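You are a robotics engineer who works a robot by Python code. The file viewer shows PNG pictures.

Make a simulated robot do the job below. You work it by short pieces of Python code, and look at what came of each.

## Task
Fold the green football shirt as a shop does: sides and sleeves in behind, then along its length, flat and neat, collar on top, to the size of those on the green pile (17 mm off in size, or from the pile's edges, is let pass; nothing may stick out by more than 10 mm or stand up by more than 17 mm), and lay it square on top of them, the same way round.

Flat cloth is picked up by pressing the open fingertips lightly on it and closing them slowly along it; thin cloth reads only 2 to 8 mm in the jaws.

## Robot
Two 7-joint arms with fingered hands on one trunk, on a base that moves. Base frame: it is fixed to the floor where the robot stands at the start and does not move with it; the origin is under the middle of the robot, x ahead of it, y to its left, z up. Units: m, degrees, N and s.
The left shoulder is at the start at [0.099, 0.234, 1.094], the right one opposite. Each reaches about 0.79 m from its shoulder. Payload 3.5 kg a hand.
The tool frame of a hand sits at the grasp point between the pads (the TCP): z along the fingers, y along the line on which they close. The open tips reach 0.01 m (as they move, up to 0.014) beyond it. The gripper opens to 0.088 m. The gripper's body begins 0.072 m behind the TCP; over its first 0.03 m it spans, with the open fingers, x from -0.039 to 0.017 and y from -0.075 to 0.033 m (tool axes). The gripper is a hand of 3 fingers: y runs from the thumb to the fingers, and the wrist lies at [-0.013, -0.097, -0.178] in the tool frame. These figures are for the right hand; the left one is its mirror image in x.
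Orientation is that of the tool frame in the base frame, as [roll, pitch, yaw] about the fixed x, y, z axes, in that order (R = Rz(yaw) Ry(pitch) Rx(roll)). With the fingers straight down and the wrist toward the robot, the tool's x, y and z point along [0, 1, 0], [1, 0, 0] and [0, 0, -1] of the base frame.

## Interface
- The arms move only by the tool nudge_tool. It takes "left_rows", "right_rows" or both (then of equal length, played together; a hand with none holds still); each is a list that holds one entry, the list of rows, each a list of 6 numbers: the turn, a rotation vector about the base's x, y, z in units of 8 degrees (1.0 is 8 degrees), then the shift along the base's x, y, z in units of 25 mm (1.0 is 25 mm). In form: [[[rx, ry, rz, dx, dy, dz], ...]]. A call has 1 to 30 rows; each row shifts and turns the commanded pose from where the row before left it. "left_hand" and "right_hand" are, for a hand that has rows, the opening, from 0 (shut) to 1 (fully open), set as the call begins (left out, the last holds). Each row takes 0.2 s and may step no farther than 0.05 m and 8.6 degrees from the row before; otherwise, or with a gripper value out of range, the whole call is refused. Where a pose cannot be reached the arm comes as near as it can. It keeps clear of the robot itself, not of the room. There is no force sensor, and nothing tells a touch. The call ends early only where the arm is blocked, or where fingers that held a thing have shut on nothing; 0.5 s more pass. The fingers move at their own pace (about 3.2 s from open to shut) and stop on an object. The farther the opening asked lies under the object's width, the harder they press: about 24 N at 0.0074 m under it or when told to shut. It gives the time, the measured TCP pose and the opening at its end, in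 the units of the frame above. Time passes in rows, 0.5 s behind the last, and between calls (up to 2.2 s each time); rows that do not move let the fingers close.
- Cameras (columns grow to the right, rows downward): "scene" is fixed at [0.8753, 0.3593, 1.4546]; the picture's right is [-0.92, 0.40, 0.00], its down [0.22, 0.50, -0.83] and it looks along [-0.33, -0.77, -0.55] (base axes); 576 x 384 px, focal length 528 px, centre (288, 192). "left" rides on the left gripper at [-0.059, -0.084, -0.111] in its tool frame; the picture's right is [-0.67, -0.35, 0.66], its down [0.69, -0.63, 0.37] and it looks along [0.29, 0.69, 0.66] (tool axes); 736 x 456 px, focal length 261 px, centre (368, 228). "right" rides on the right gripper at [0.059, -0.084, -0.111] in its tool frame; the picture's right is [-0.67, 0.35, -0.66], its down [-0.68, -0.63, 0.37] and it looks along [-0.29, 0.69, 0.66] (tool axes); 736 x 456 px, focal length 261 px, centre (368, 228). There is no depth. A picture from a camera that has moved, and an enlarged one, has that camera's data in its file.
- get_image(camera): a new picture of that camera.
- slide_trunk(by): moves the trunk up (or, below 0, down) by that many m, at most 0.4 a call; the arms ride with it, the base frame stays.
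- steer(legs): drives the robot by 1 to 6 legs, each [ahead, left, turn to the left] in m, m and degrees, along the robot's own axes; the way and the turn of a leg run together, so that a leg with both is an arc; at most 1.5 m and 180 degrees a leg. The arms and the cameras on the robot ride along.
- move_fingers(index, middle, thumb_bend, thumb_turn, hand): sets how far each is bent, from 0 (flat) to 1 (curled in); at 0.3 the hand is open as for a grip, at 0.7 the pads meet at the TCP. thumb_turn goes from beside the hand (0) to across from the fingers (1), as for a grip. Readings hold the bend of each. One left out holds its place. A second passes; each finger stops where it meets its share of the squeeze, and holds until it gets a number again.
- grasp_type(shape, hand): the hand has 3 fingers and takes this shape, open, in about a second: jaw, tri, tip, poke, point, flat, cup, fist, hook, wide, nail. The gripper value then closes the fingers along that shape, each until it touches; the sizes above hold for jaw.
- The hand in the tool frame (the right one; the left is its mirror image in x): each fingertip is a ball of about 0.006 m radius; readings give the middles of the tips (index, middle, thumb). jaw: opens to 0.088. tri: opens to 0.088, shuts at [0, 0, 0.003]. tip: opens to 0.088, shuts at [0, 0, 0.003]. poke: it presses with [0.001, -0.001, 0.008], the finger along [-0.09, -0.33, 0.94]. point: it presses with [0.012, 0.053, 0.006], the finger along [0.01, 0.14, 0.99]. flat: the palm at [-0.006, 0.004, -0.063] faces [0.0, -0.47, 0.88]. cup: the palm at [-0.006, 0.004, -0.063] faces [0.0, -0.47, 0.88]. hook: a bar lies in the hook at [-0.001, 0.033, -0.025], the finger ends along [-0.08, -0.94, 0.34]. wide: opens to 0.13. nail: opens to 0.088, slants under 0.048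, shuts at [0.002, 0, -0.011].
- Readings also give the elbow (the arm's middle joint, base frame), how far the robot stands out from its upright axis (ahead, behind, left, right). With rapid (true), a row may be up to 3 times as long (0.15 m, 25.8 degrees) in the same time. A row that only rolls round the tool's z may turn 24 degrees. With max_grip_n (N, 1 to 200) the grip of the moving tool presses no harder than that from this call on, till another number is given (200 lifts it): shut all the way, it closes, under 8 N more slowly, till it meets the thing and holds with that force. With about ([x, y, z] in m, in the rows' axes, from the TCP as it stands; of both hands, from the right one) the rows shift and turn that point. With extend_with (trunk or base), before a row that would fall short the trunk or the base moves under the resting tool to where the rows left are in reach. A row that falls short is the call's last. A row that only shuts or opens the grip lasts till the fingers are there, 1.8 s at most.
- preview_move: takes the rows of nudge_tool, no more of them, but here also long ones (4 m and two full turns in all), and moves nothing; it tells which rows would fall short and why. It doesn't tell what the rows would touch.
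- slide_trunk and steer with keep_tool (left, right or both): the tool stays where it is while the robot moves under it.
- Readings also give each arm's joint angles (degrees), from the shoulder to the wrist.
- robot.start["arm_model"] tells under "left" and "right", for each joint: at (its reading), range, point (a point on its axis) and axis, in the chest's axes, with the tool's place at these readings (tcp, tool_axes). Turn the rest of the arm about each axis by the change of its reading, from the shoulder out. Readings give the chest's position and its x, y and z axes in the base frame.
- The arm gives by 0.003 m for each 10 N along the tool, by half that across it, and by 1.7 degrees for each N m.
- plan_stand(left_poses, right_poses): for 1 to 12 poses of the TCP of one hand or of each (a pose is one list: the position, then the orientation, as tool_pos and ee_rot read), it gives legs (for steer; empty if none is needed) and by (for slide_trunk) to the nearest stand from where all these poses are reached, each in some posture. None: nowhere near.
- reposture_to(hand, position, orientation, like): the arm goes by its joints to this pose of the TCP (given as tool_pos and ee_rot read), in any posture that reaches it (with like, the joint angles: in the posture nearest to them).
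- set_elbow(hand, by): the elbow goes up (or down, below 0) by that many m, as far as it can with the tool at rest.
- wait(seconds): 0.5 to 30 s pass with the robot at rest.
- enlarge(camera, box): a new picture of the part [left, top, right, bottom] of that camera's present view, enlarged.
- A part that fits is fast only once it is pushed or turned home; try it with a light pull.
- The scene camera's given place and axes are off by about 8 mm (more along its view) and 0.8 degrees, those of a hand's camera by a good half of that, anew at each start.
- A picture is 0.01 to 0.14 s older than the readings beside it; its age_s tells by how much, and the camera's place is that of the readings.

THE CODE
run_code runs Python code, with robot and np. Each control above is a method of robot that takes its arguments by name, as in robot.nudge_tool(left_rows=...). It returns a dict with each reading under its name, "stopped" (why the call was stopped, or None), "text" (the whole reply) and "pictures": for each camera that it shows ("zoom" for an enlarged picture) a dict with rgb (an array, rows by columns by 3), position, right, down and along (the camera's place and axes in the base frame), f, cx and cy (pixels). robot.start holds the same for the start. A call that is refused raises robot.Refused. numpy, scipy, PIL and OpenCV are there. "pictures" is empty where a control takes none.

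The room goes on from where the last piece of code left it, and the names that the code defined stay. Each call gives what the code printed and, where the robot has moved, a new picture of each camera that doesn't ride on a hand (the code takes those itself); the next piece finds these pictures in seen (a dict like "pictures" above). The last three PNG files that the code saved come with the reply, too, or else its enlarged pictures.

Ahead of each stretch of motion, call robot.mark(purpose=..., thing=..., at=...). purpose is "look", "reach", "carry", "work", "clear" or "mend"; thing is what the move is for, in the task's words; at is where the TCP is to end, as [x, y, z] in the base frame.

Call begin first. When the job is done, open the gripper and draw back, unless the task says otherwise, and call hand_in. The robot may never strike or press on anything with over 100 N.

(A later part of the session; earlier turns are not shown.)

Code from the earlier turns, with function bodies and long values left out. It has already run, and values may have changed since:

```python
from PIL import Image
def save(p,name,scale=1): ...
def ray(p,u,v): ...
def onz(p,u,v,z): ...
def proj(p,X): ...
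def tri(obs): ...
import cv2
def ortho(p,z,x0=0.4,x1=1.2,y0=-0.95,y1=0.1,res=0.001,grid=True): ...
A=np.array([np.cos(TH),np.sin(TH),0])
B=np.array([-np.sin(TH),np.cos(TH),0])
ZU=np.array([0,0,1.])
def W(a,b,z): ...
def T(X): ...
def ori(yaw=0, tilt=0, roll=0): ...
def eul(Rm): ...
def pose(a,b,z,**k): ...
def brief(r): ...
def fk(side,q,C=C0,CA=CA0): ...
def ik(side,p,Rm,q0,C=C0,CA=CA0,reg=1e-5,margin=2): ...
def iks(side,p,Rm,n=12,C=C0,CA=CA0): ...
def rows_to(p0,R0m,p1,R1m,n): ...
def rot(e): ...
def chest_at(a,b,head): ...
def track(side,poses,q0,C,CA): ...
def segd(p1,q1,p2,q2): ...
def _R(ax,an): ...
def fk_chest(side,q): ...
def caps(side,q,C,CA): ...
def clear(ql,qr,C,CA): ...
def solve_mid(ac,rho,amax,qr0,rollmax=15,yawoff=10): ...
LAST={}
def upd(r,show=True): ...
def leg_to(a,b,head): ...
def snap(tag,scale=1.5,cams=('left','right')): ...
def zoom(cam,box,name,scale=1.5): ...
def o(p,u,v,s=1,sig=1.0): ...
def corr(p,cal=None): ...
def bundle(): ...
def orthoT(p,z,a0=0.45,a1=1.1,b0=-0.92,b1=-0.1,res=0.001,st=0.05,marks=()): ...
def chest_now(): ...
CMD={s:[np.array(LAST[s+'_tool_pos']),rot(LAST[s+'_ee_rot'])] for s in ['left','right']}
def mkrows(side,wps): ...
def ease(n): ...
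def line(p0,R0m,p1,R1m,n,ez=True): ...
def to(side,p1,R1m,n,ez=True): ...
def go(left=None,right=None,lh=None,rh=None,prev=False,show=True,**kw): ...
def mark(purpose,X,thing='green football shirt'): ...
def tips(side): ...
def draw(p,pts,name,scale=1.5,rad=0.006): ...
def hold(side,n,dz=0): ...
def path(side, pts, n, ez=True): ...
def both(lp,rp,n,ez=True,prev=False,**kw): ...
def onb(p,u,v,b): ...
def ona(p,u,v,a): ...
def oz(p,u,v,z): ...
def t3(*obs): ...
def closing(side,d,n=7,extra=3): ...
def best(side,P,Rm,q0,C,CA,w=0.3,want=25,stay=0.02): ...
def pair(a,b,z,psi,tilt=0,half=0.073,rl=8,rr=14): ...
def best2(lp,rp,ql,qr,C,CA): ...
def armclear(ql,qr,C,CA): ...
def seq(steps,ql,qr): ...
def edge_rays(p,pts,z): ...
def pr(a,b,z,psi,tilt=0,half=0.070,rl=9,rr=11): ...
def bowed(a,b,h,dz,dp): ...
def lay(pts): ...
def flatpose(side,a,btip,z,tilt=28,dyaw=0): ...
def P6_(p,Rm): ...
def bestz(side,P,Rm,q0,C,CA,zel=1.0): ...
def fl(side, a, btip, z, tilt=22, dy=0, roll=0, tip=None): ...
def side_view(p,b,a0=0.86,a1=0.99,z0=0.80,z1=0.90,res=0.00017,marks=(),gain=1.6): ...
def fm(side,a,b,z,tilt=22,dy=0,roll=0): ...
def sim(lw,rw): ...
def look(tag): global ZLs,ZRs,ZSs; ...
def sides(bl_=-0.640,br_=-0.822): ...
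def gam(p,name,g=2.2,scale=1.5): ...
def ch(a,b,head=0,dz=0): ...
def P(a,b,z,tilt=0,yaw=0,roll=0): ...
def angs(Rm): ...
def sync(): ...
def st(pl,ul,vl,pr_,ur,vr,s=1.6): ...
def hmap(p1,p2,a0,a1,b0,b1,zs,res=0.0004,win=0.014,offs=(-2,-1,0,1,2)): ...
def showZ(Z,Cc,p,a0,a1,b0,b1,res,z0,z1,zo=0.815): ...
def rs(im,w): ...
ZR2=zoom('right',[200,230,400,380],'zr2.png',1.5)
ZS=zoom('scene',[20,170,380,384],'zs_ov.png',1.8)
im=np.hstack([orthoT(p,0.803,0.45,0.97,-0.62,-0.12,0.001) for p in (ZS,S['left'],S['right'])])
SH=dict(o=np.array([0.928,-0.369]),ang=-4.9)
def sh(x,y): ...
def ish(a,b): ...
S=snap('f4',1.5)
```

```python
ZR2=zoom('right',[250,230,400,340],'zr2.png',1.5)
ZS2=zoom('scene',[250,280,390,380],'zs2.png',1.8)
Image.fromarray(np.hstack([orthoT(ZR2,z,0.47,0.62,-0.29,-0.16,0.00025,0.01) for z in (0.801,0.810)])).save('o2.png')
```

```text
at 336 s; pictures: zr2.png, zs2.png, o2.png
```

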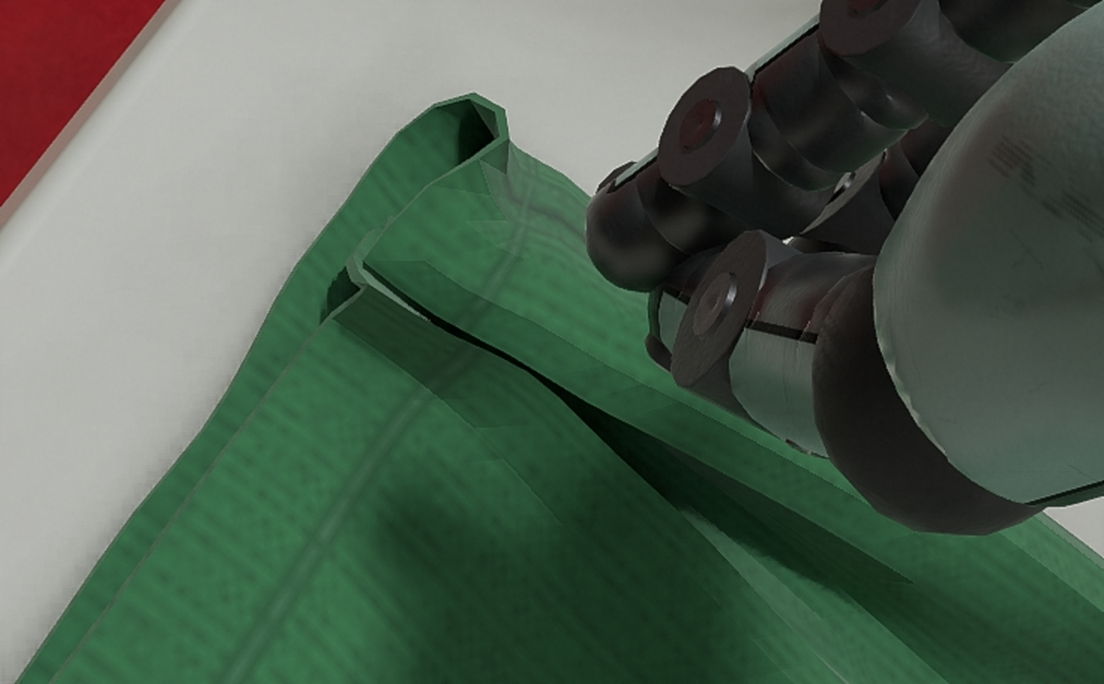

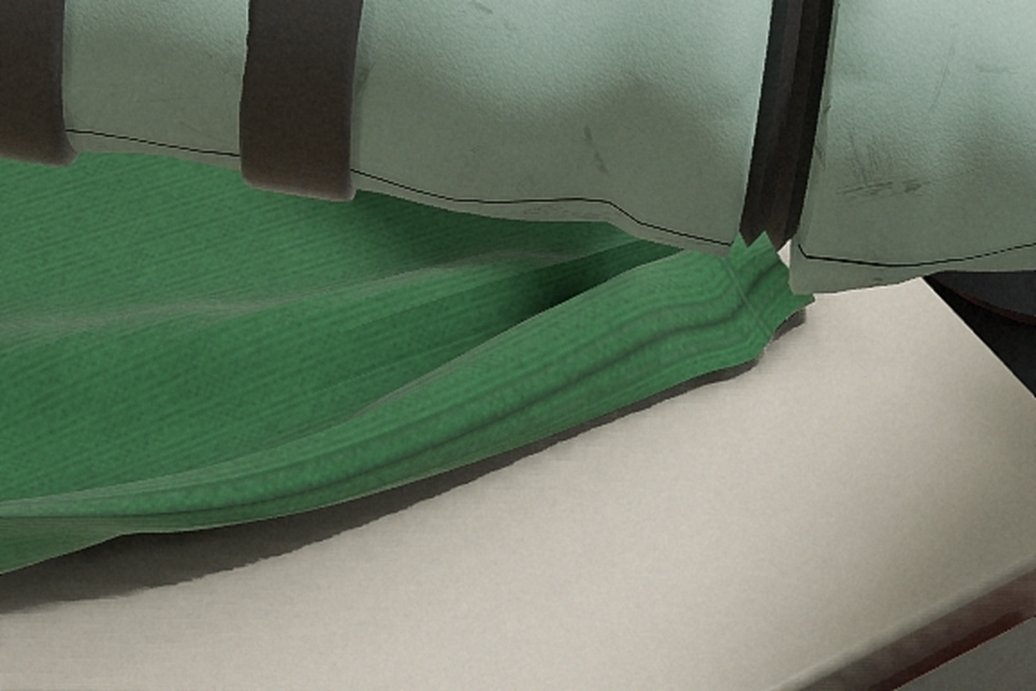

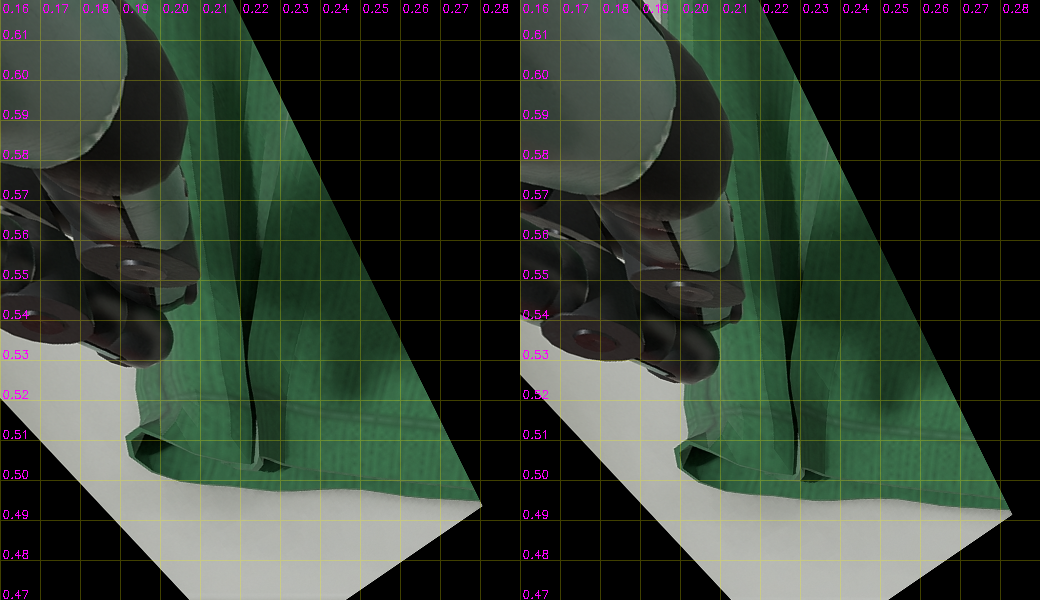

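```python
mark('mend',W(0.524,-0.197,0.809))
both(None,[(0.523,-0.205,0.845,0,86,0),(0.524,-0.197,0.825,0,86,0),(0.524,-0.197,0.8085,0,86,0)],8,rh=0.27,show=False)
print([np.round(T(t),4) for t in tips('right')])
go(right=closing('right',-0.0005*ZU,5,2),rh=0,show=False)
mark('work',W(*sh(0.095,0.421),0.86))
both(None,[(*sh(0.135,0.418),0.83,2,86,0),(*sh(0.10,0.42),0.858,4,85,0)],6)
S=snap('f5',1.5)
```

```text
[array([ 0.5199, -0.1789,  0.8074]), array([ 0.5344, -0.18  ,  0.8087]), array([ 0.5228, -0.2162,  0.8093])]
t 342.5 stopped None base [0.2406, -0.3572, 6.4]
  left tcp(abz) [ 0.8193 -0.2594  0.9247] [180.0, 0.2, 24.4] w 0.0 q [90.0, 52.4, -65.7, 72.8, 130.5, -73.3, -17.3]
     tips [[-0.0051, -0.0021, 0.0022], [0.0092, 0.0043, 0.0039], [0.0018, -0.0003, 0.0025]] bend [0.72, 0.7, 0.7, 1.0]
  right tcp(abz) [ 0.5186 -0.2339  0.8584] [175.8, 0.0, -178.5] w 0.0 q [92.4, 24.9, -78.8, 116.5, 74.0, -59.7, 49.7]
     tips [[0.0062, -0.0009, 0.0013], [-0.01, 0.0018, 0.0025], [-0.0027, -0.0067, 0.0001]] bend [0.71, 0.71, 0.65, 1.0]
   right measured - commanded (mm) [ 0.5 -0.4  0.4] deg [0.2 0.  0. ]
at 342 s; pictures: scene, left_f5.png, right_f5.png
```

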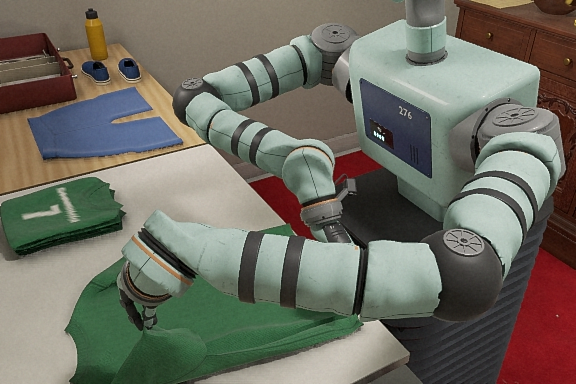

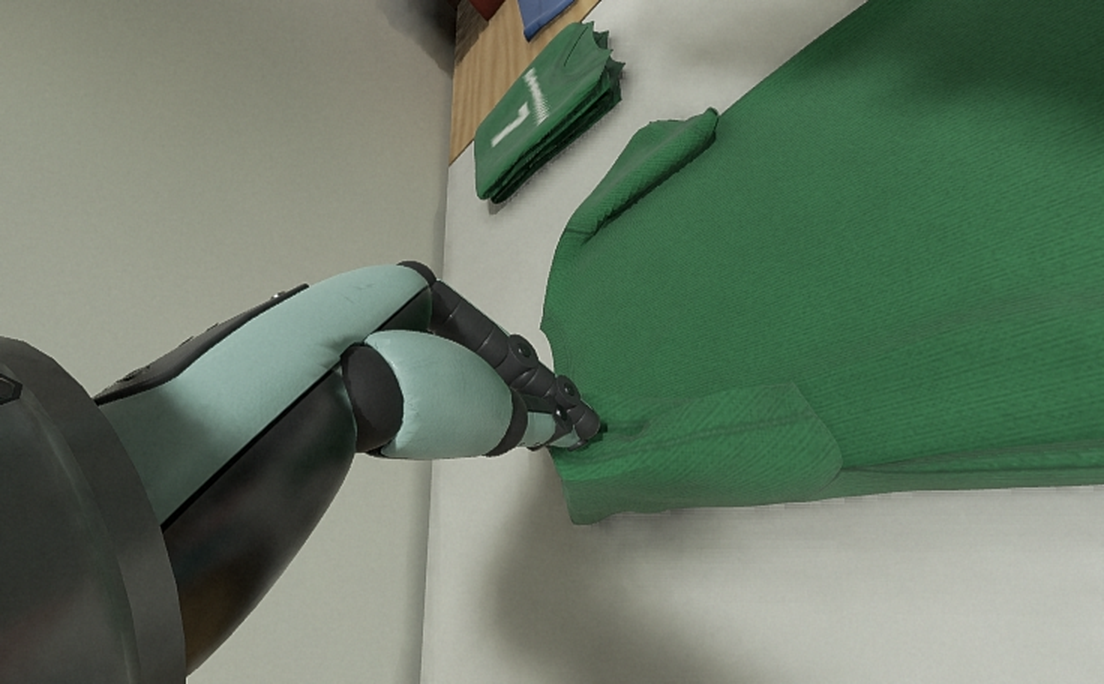

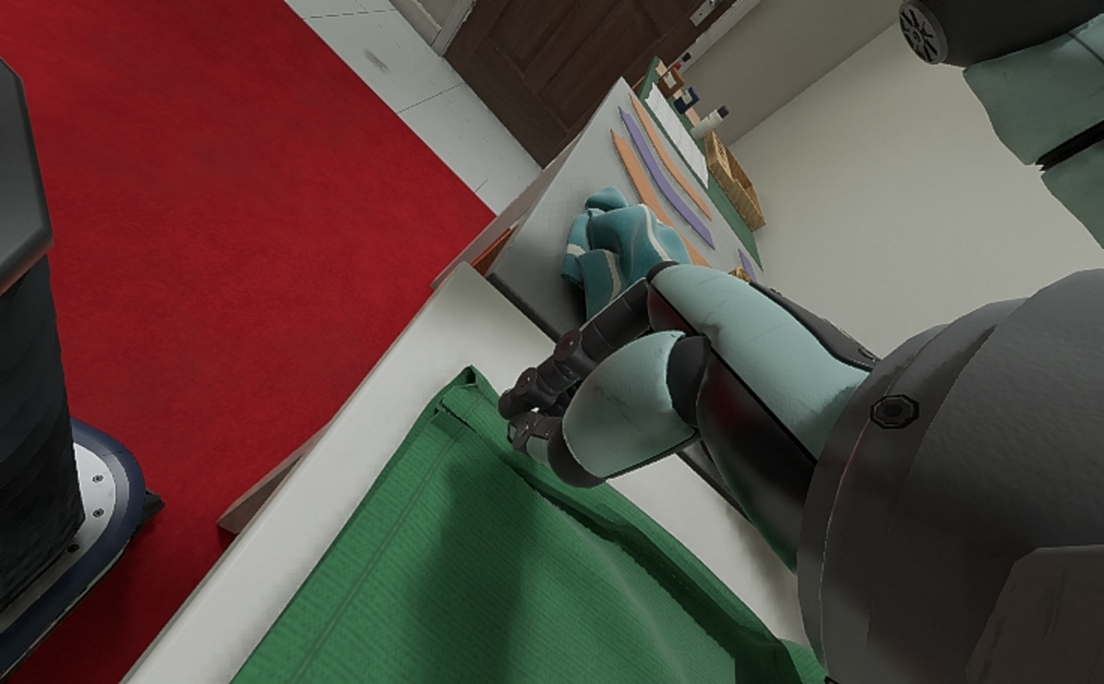

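```python
mark('mend',W(0.526,-0.213,0.810))
both(None,[(0.524,-0.218,0.845,0,86,0),(0.526,-0.213,0.825,0,86,0),(0.526,-0.213,0.8105,0,86,0)],9,rh=0.42,show=False)
print([np.round(T(t),4) for t in tips('right')])
go(right=hold('right',9),rh=0,show=False)
print(LAST['right_fingertips'],LAST['right_bend'])
mark('work',W(*sh(0.10,0.42),0.85))
both(None,[(*sh(0.122,0.416),0.826,2,86,0),(*sh(0.10,0.418),0.848,4,85,0)],5)
S=snap('f6',1.5)
ZR2=zoom('right',[250,230,400,340],'zr2.png',1.5)
```

```text
[array([ 0.5231, -0.1893,  0.8073]), array([ 0.5366, -0.1885,  0.8087]), array([ 0.5248, -0.2387,  0.8085])]
[[0.0053, 0.0018, 0.003], [-0.0112, 0.0018, 0.0032], [-0.0005, -0.0108, 0.0029]] [0.7, 0.71, 0.67, 1.0]
t 349.9 stopped None base [0.2406, -0.3572, 6.4]
  left tcp(abz) [ 0.8193 -0.2593  0.9246] [180.0, 0.2, 24.4] w 0.0 q [90.0, 52.4, -65.7, 72.8, 130.5, -73.3, -17.3]
     tips [[-0.0051, -0.0021, 0.0022], [0.0092, 0.0043, 0.0039], [0.0018, -0.0003, 0.0025]] bend [0.72, 0.7, 0.7, 1.0]
  right tcp(abz) [ 0.5202 -0.2334  0.848 ] [176.0, -0.2, -178.3] w 0.0 q [91.3, 24.5, -79.7, 115.4, 73.3, -58.8, 48.3]
     tips [[0.0053, 0.0018, 0.003], [-0.0091, 0.0015, 0.0039], [0.0, -0.0102, 0.0028]] bend [0.7, 0.71, 0.68, 1.0]
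   right measured - commanded (mm) [0.2 0.3 0. ] deg [-0.   0.2  0.2]
at 350 s; pictures: scene, left_f6.png, right_f6.png, zr2.png
```

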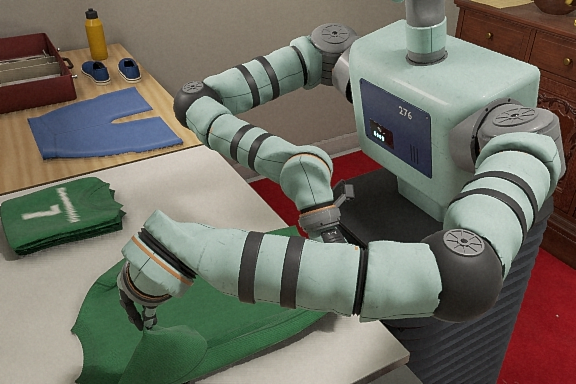

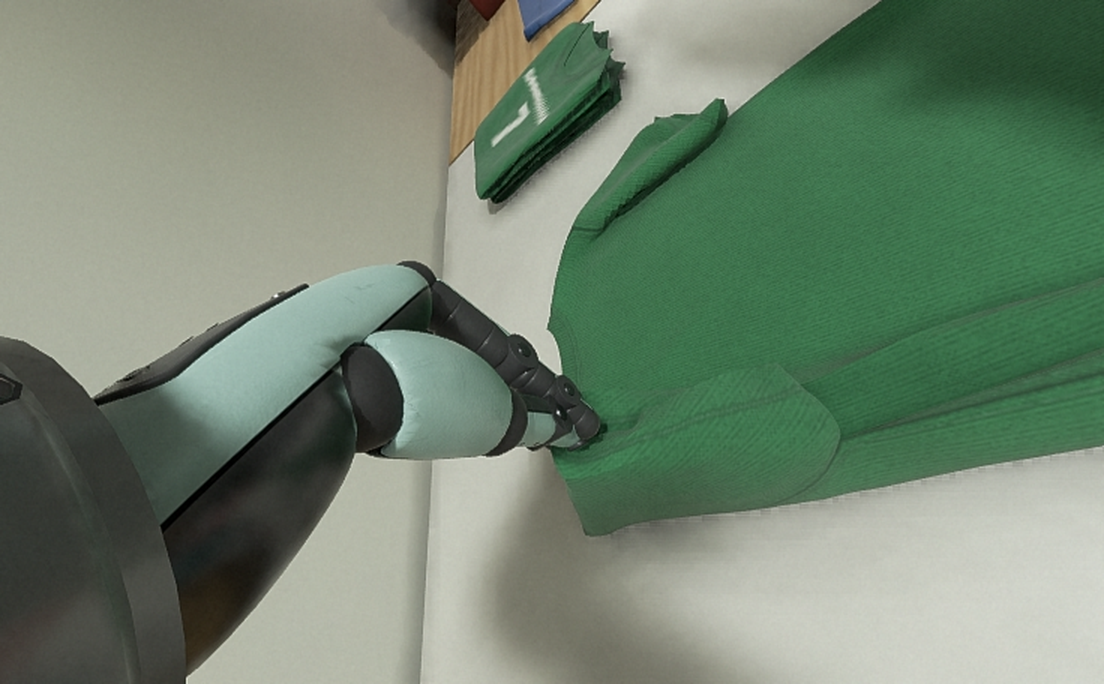

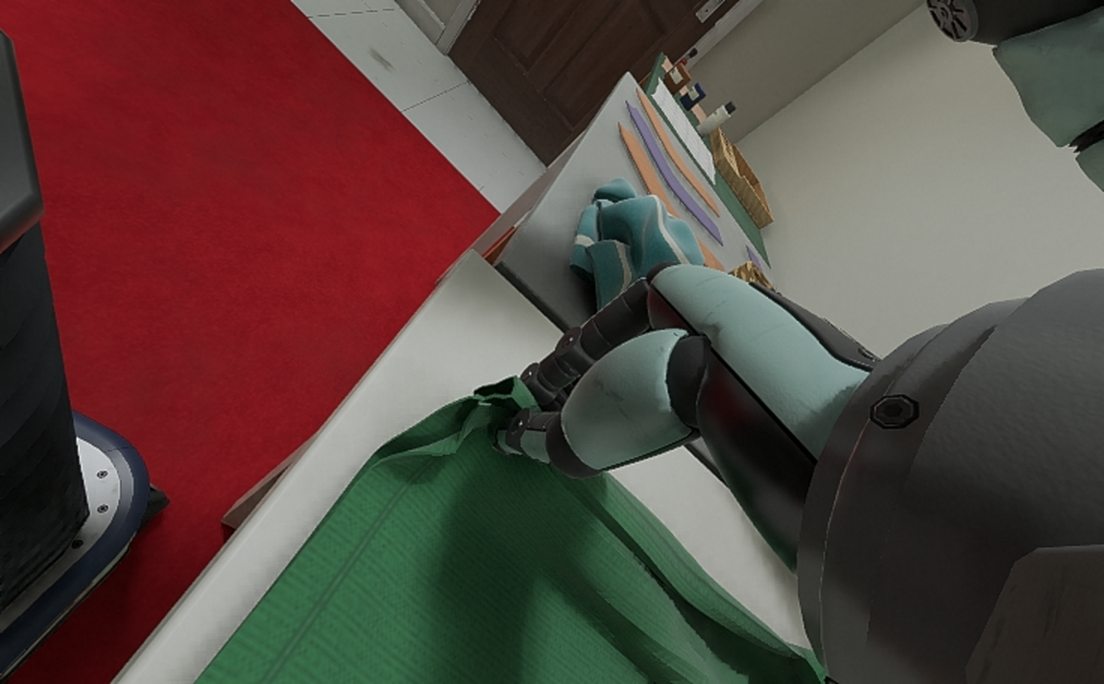

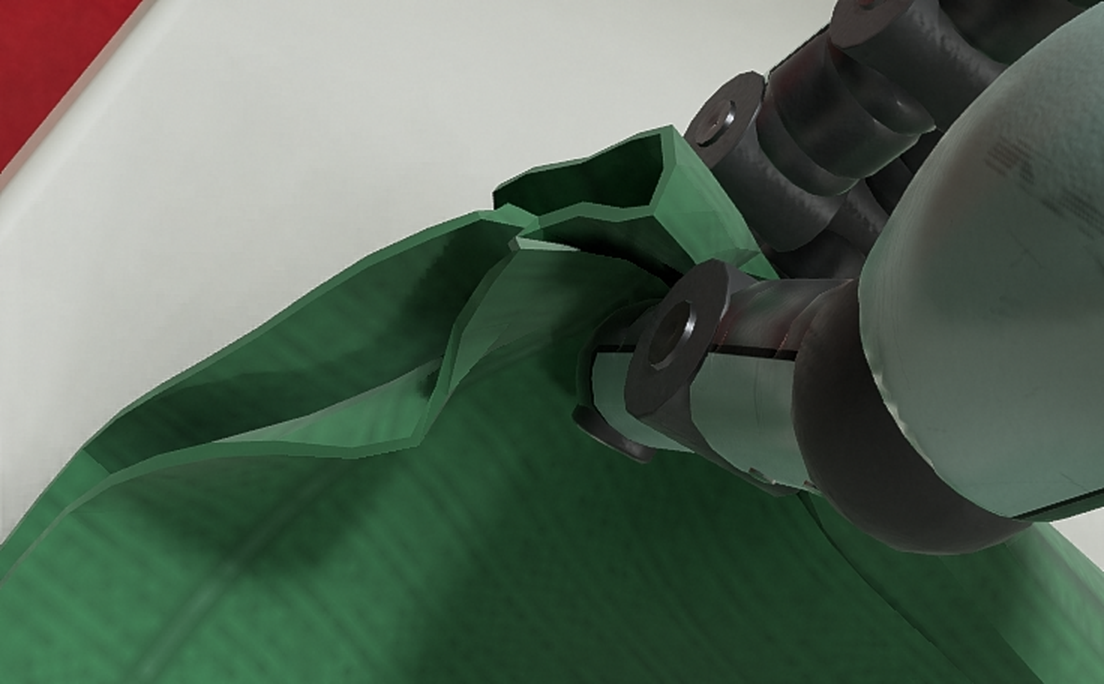

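```python
ZS=zoom('scene',[20,170,380,384],'zs_ov.png',1.8)
im=np.hstack([orthoT(p,0.802,0.45,0.97,-0.62,-0.12,0.001) for p in (ZS,S['left'],S['right'])])
Image.fromarray(im).save('o.png')
for nm,(u,v) in {'R collar':(548,327),'R edge 1':(732,112),'R edge 2':(880,2)}.items(): print(nm,np.round(oz(S['left'],u/1.5,v/1.5,0.802),4))
```

```text
R collar [ 0.9112 -0.4202  0.802 ]
R edge 1 [ 0.7019 -0.5074  0.802 ]
R edge 2 [ 0.6025 -0.5039  0.802 ]
at 350 s; pictures: zs_ov.png, o.png
```

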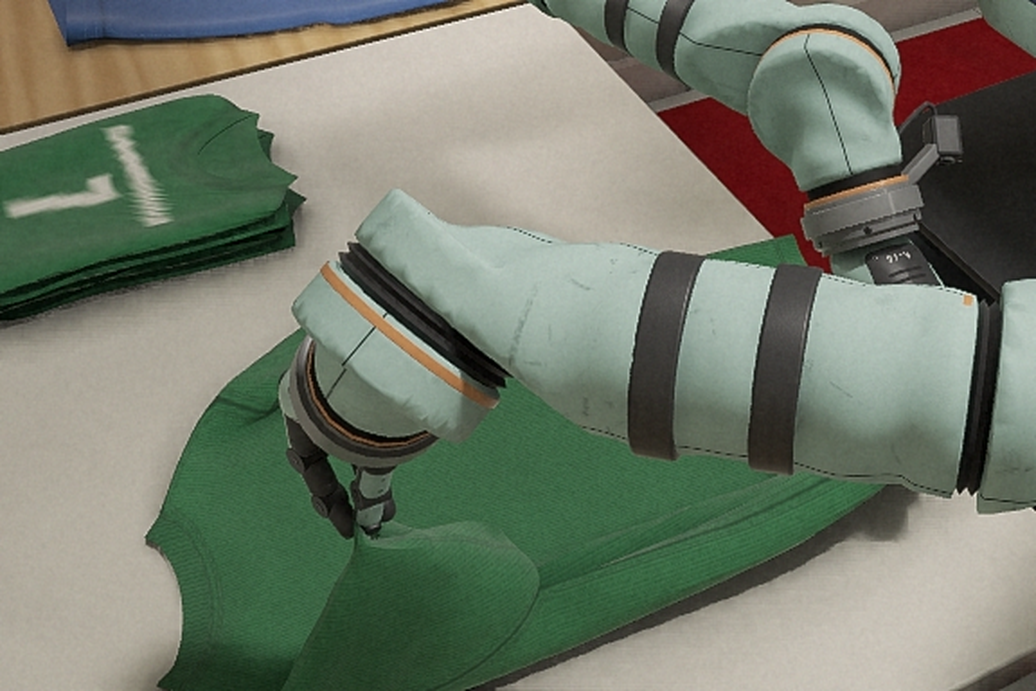

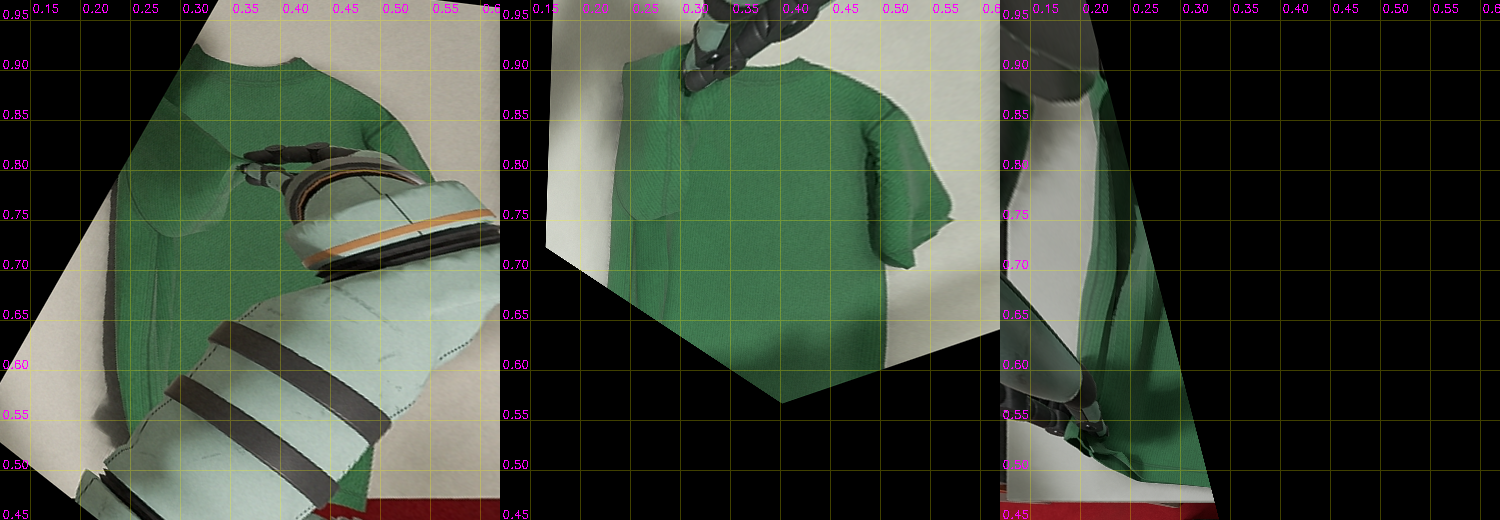

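```python
SH.update(o=np.array([0.919,-0.368]),ang=-6.3)
print(ish(*T(CMD['left'][0])[:2]),ish(*T(CMD['right'][0])[:2]))
lw=[(*sh(0.035,0.116),0.91,-6,-74,0),(*sh(-0.022,0.116),0.84,-16,-76,0)]
rw=[(*sh(0.075,0.415),0.852,14,84,0),(*sh(0.052,0.416),0.830,28,84,0)]
sim(lw,rw)
r=both(lw,rw,10,prev=True)
if 'every row is in reach' in r['text']:
    mark('work',W(*lw[-1][:3]))
    both(lw,rw,10); print(LAST['left_elbow'],LAST['right_elbow'])
    S=snap('f7',1.5)
    ZS=zoom('scene',[20,170,380,384],'zs_ov.png',1.8)
```

```text
[0.0971 0.1114] [0.0898 0.4113]
   left 0.0 [95, 43, -71, 70, 126, -75, -10] elbow [ 0.582 -0.053  1.094]
   left 0.0 [96, 27, -78, 57, 121, -77, -8] elbow [ 0.596 -0.135  1.07 ]
   right 0.0 [81, 30, -76, 123, 60, -55, 49] elbow [ 0.578 -0.665  0.999]
   right 0.0 [64, 37, -74, 127, 41, -39, 39] elbow [ 0.53  -0.726  0.934]
every row is in reach
left fingertips at the last pose, as now bent (base frame): [[0.834, -0.283, 0.839], [0.85, -0.283, 0.835], [0.841, -0.283, 0.837]]
right fingertips at the last pose, as now bent (base frame): [[0.534, -0.208, 0.828], [0.547, -0.206, 0.828], [0.539, -0.218, 0.823]]
t 353.4 stopped None base [0.2406, -0.3572, 6.4]
  left tcp(abz) [ 0.802  -0.3776  0.8391] [-164.1, 0.3, 20.7] w 0.0 q [96.2, 27.4, -77.7, 57.2, 121.6, -76.3, -7.9]
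     tips [[-0.0051, -0.0021, 0.0022], [0.0092, 0.0045, 0.0054], [0.0014, -0.0001, 0.0017]] bend [0.72, 0.7, 0.7, 1.0]
  right tcp(abz) [ 0.5112 -0.2705  0.8297] [152.1, 0.0, -179.4] w 0.0 q [64.5, 36.9, -74.7, 127.2, 40.5, -38.7, 40.2]
     tips [[0.0053, 0.0018, 0.003], [-0.0079, 0.0033, 0.0037], [0.0, -0.0102, 0.0028]] bend [0.7, 0.71, 0.68, 1.0]
   left measured - commanded (mm) [ 0.7 -0.5 -0.9] deg [-0.2  0.2  0.2]
   right measured - commanded (mm) [-0.1  0.2 -0.3] deg [-0.1 -0.   0.1]
[0.606, -0.066, 1.069] [0.61, -0.661, 0.934]
at 354 s; pictures: scene, left_f7.png, right_f7.png, zs_ov.png
```

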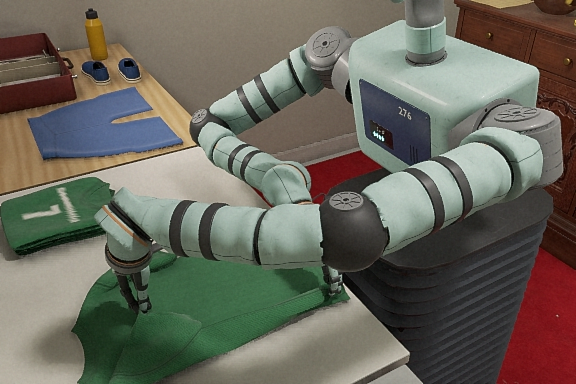

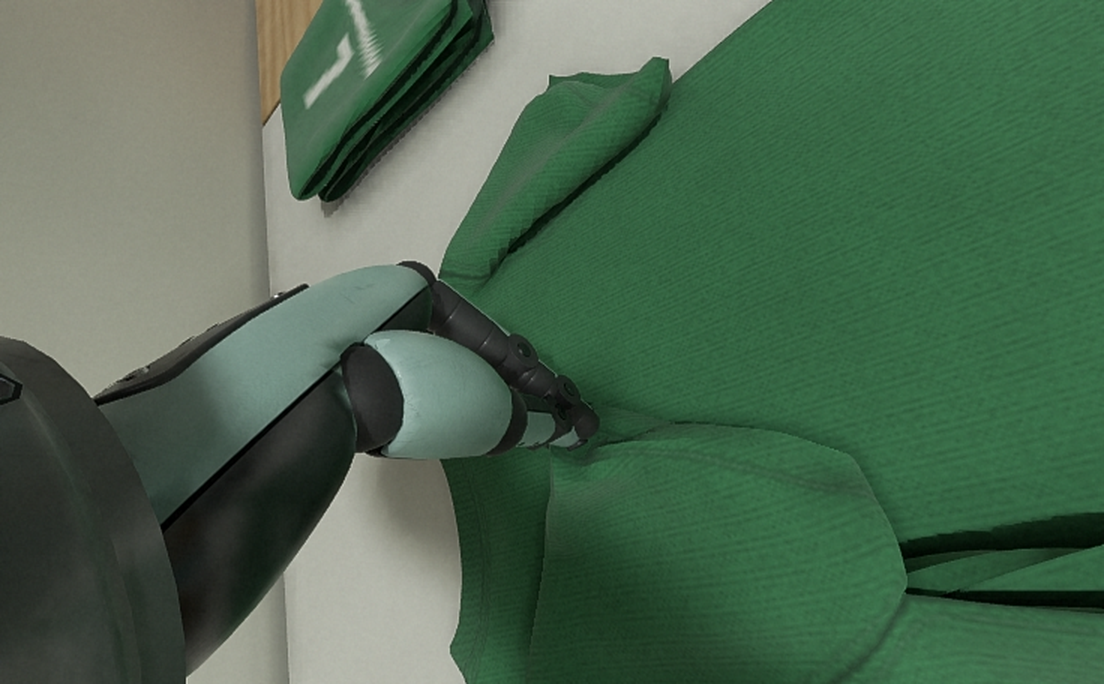

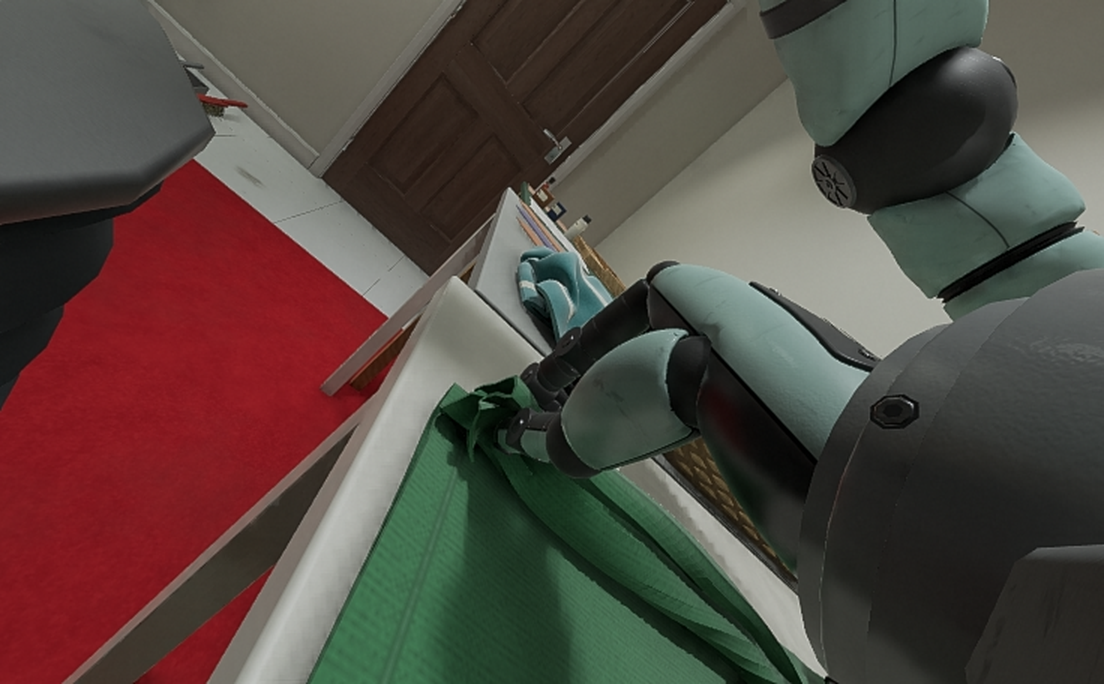

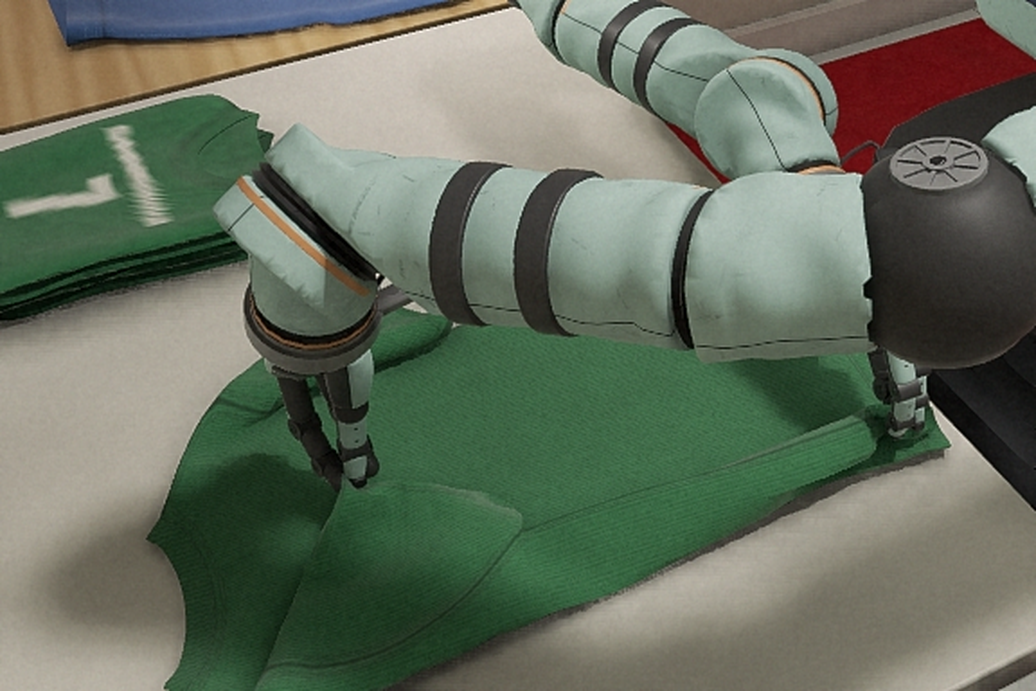

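```python
def orthoS(p,z,x0=-0.27,x1=0.16,y0=-0.02,y1=0.47,res=0.0008,lines=(-0.085,0,0.085)):
    q=corr(p); ys=y0+res*(np.arange(int((y1-y0)/res))+.5); xs=x1-res*(np.arange(int((x1-x0)/res))+.5)
    Yy,Xx=np.meshgrid(ys,xs,indexing='ij'); t=np.radians(SH['ang'])
    Aa=SH['o'][0]-Yy*np.cos(t)-Xx*np.sin(t); Bb=SH['o'][1]-Yy*np.sin(t)+Xx*np.cos(t)
    Wd=Aa[...,None]*A+Bb[...,None]*B+z*ZU; uv=proj(q,Wd).astype(np.float32)
    im=cv2.remap(q['rgb'].astype(np.uint8),uv[...,0]-0.5,uv[...,1]-0.5,cv2.INTER_CUBIC); im[((Wd-q['position'])@q['along'])<=0]=0
    ov=im.copy()
    for x in lines: c=int(round((x1-x)/res)); cv2.line(ov,(c,0),(c,im.shape[0]),(255,0,0),1)
    for y in np.arange(0,y1,0.05): r=int(round((y-y0)/res)); cv2.line(ov,(0,r),(im.shape[1],r),(255,255,0),1); cv2.putText(im,f'{y:.2f}',(2,r-2),0,0.38,(255,0,255),1)
    return cv2.addWeighted(im,0.6,ov,0.4,0)
Image.fromarray(np.hstack([orthoS(p,0.806) for p in (ZS,S['left'],S['right'])])).save('o.png')
for u,v in [(425,672),(500,637),(560,610),(640,578),(720,543),(800,503),(870,470),(947,446)]: print(ish(*oz(ZS,u/1.8,v/1.8,0.805)[:2]),end=' ')
print('collar',ish(*oz(ZS,147/1.8,538/1.8,0.801)[:2]),ish(*oz(S['left'],451/1.5,650/1.5,0.808)[:2]))
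```

```text
[0.0987 0.1226] [0.0928 0.1628] [0.0884 0.1961] [0.085  0.2417] [0.0793 0.2901] [0.07   0.3427] [0.0628 0.3907] [0.0634 0.4412] collar [-0.0531  0.0018] [0.0532 0.0065]
at 354 s; pictures: o.png
```

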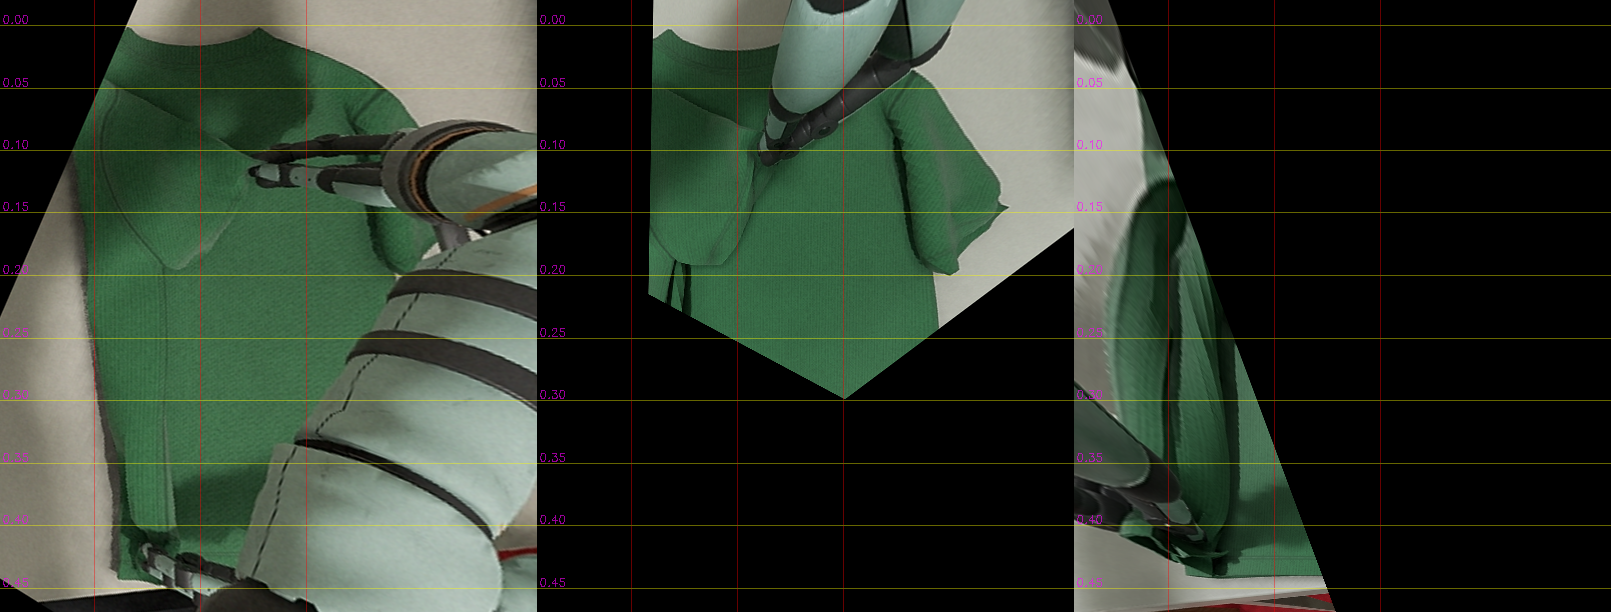

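```python
lw=[(*sh(-0.056,0.114),0.828,-18,-76,0)]
rw=[(*sh(0.076,0.417),0.832,28,84,0)]
r=both(lw,rw,6,prev=True)
if 'every row is in reach' in r['text']:
    mark('work',W(*lw[-1][:3]))
    both(lw,rw,6)
    S=snap('f8',1.5)
    ZS=zoom('scene',[20,170,380,384],'zs_ov.png',1.8)
    Image.fromarray(np.hstack([orthoS(p,0.806) for p in (ZS,S['left'],S['right'])])).save('o.png')
```

```text
every row is in reach
left fingertips at the last pose, as now bent (base frame): [[0.836, -0.317, 0.827], [0.852, -0.317, 0.822], [0.843, -0.317, 0.826]]
right fingertips at the last pose, as now bent (base frame): [[0.533, -0.184, 0.83], [0.546, -0.182, 0.83], [0.538, -0.194, 0.824]]
t 355.2 stopped None base [0.2406, -0.3572, 6.4]
  left tcp(abz) [ 0.8001 -0.4115  0.8274] [-162.1, -0.3, 20.7] w 0.0 q [97.3, 19.7, -78.5, 49.6, 120.3, -77.1, -7.1]
     tips [[-0.0051, -0.0021, 0.0022], [0.0092, 0.0045, 0.0054], [0.0014, -0.0001, 0.0017]] bend [0.72, 0.7, 0.7, 1.0]
  right tcp(abz) [ 0.5134 -0.2465  0.8316] [152.1, 0.0, -179.4] w 0.0 q [65.9, 32.2, -74.5, 123.7, 41.0, -40.5, 41.3]
     tips [[0.0053, 0.0018, 0.003], [-0.0079, 0.0033, 0.0037], [0.0, -0.0102, 0.0028]] bend [0.7, 0.71, 0.68, 1.0]
   left measured - commanded (mm) [ 0.5 -0.4 -0.6] deg [ 0.  -0.3  0.2]
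   right measured - commanded (mm) [ 0.5  0.2 -0.4] deg [-0.1 -0.   0.1]
at 355 s; pictures: scene, right_f8.png, zs_ov.png, o.png
```

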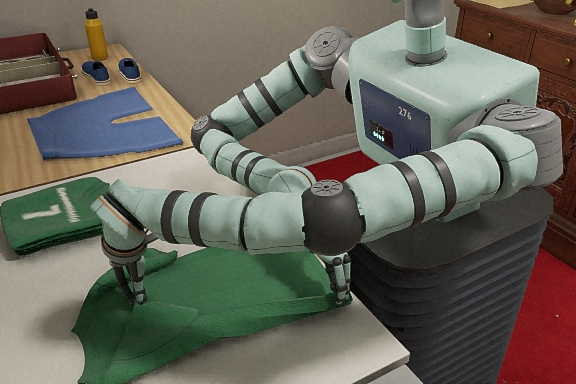

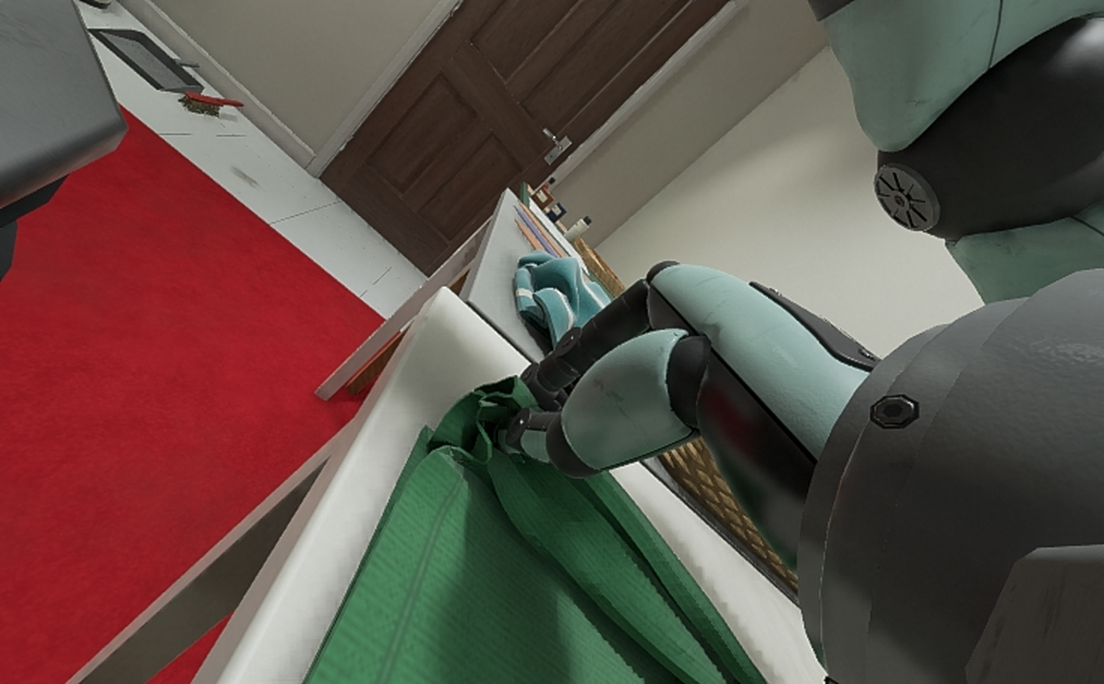

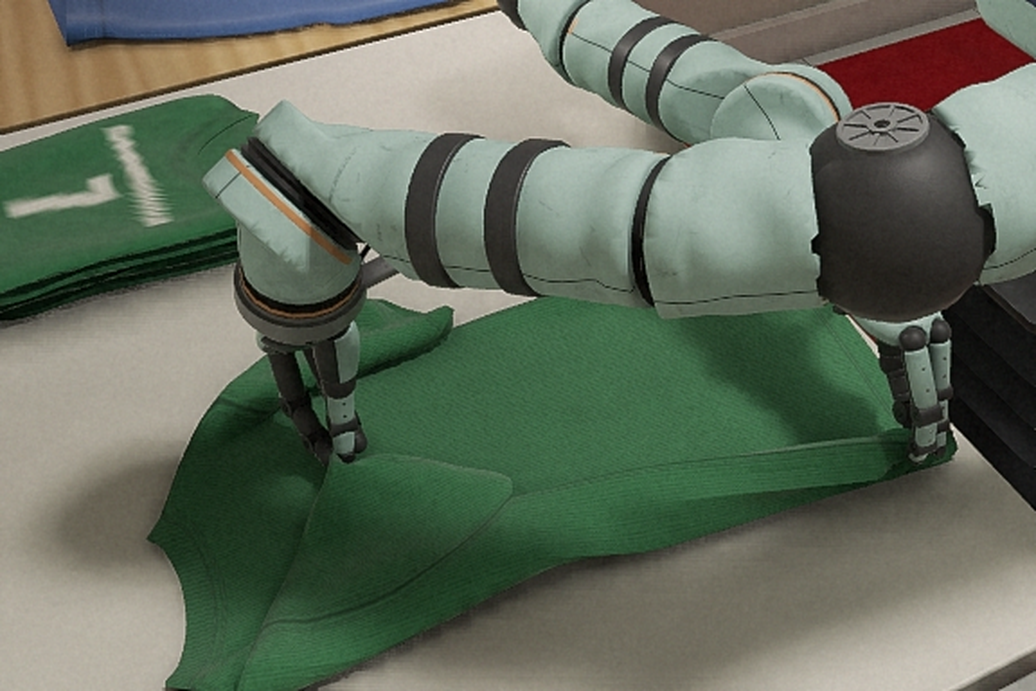

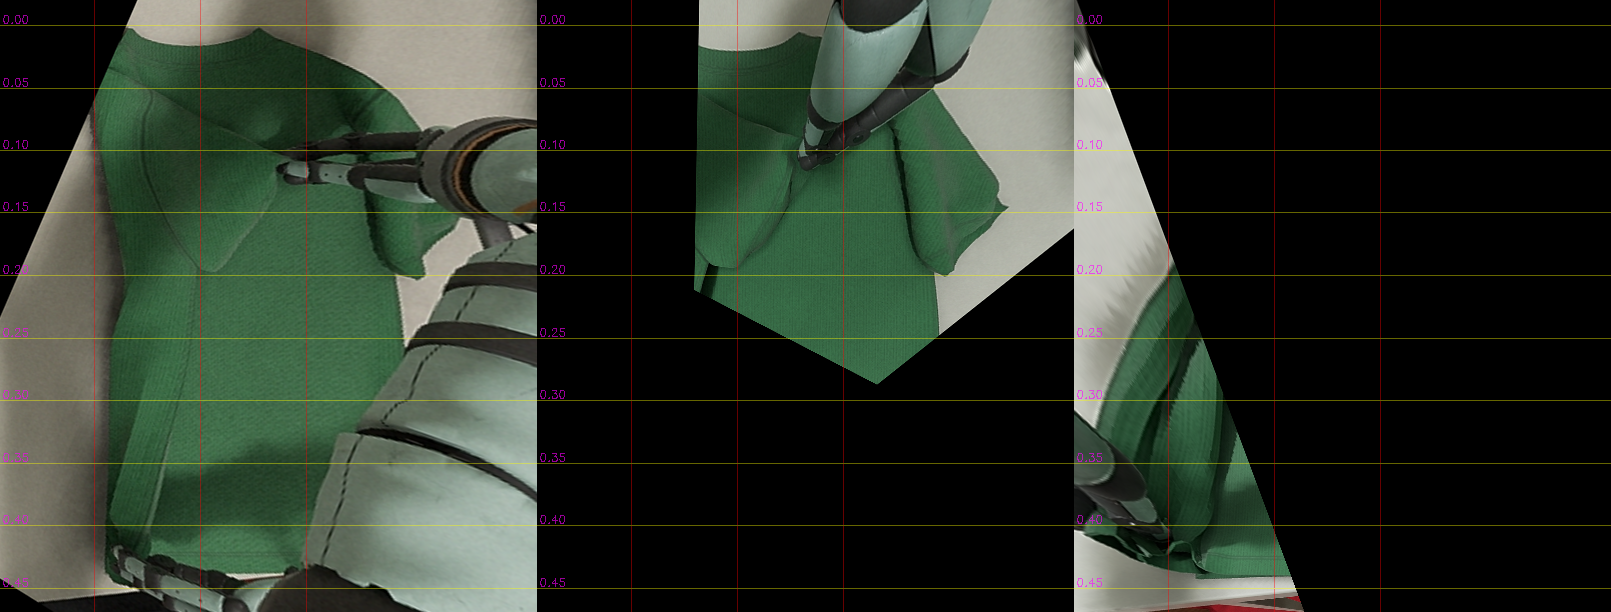

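```python
lw=[(*sh(-0.054,0.127),0.823,-18,-76,0)]
rw=[(*sh(0.068,0.412),0.826,30,84,0)]
both(lw,rw,4); print(LAST['right_elbow'])
S=snap('f9',1.5)
ZS=zoom('scene',[20,170,380,384],'zs_ov.png',1.8)
Image.fromarray(np.hstack([orthoS(p,0.806) for p in (ZS,S['left'],S['right'])])).save('o.png')
```

```text
t 356.4 stopped None base [0.2406, -0.3572, 6.4]
  left tcp(abz) [ 0.7877 -0.4085  0.823 ] [-161.8, 0.0, 20.3] w 0.0 q [96.6, 22.0, -79.3, 55.1, 119.1, -76.2, -4.5]
     tips [[-0.0051, -0.0021, 0.0022], [0.0092, 0.0045, 0.0054], [0.0014, -0.0001, 0.0017]] bend [0.72, 0.7, 0.7, 1.0]
  right tcp(abz) [ 0.5177 -0.2546  0.826 ] [149.9, -0.1, -179.4] w 0.0 q [63.6, 34.3, -74.5, 123.5, 38.7, -35.6, 38.5]
     tips [[0.0053, 0.0018, 0.003], [-0.0079, 0.0033, 0.0037], [0.0, -0.0102, 0.0028]] bend [0.7, 0.71, 0.68, 1.0]
   left measured - commanded (mm) [ 0.9 -0.8  0. ] deg [ 0.2  0.1 -0.2]
   right measured - commanded (mm) [0.8 0.6 0. ] deg [0.1 0.1 0.1]
[0.607, -0.65, 0.925]
at 356 s; pictures: scene, right_f9.png, zs_ov.png, o.png
```

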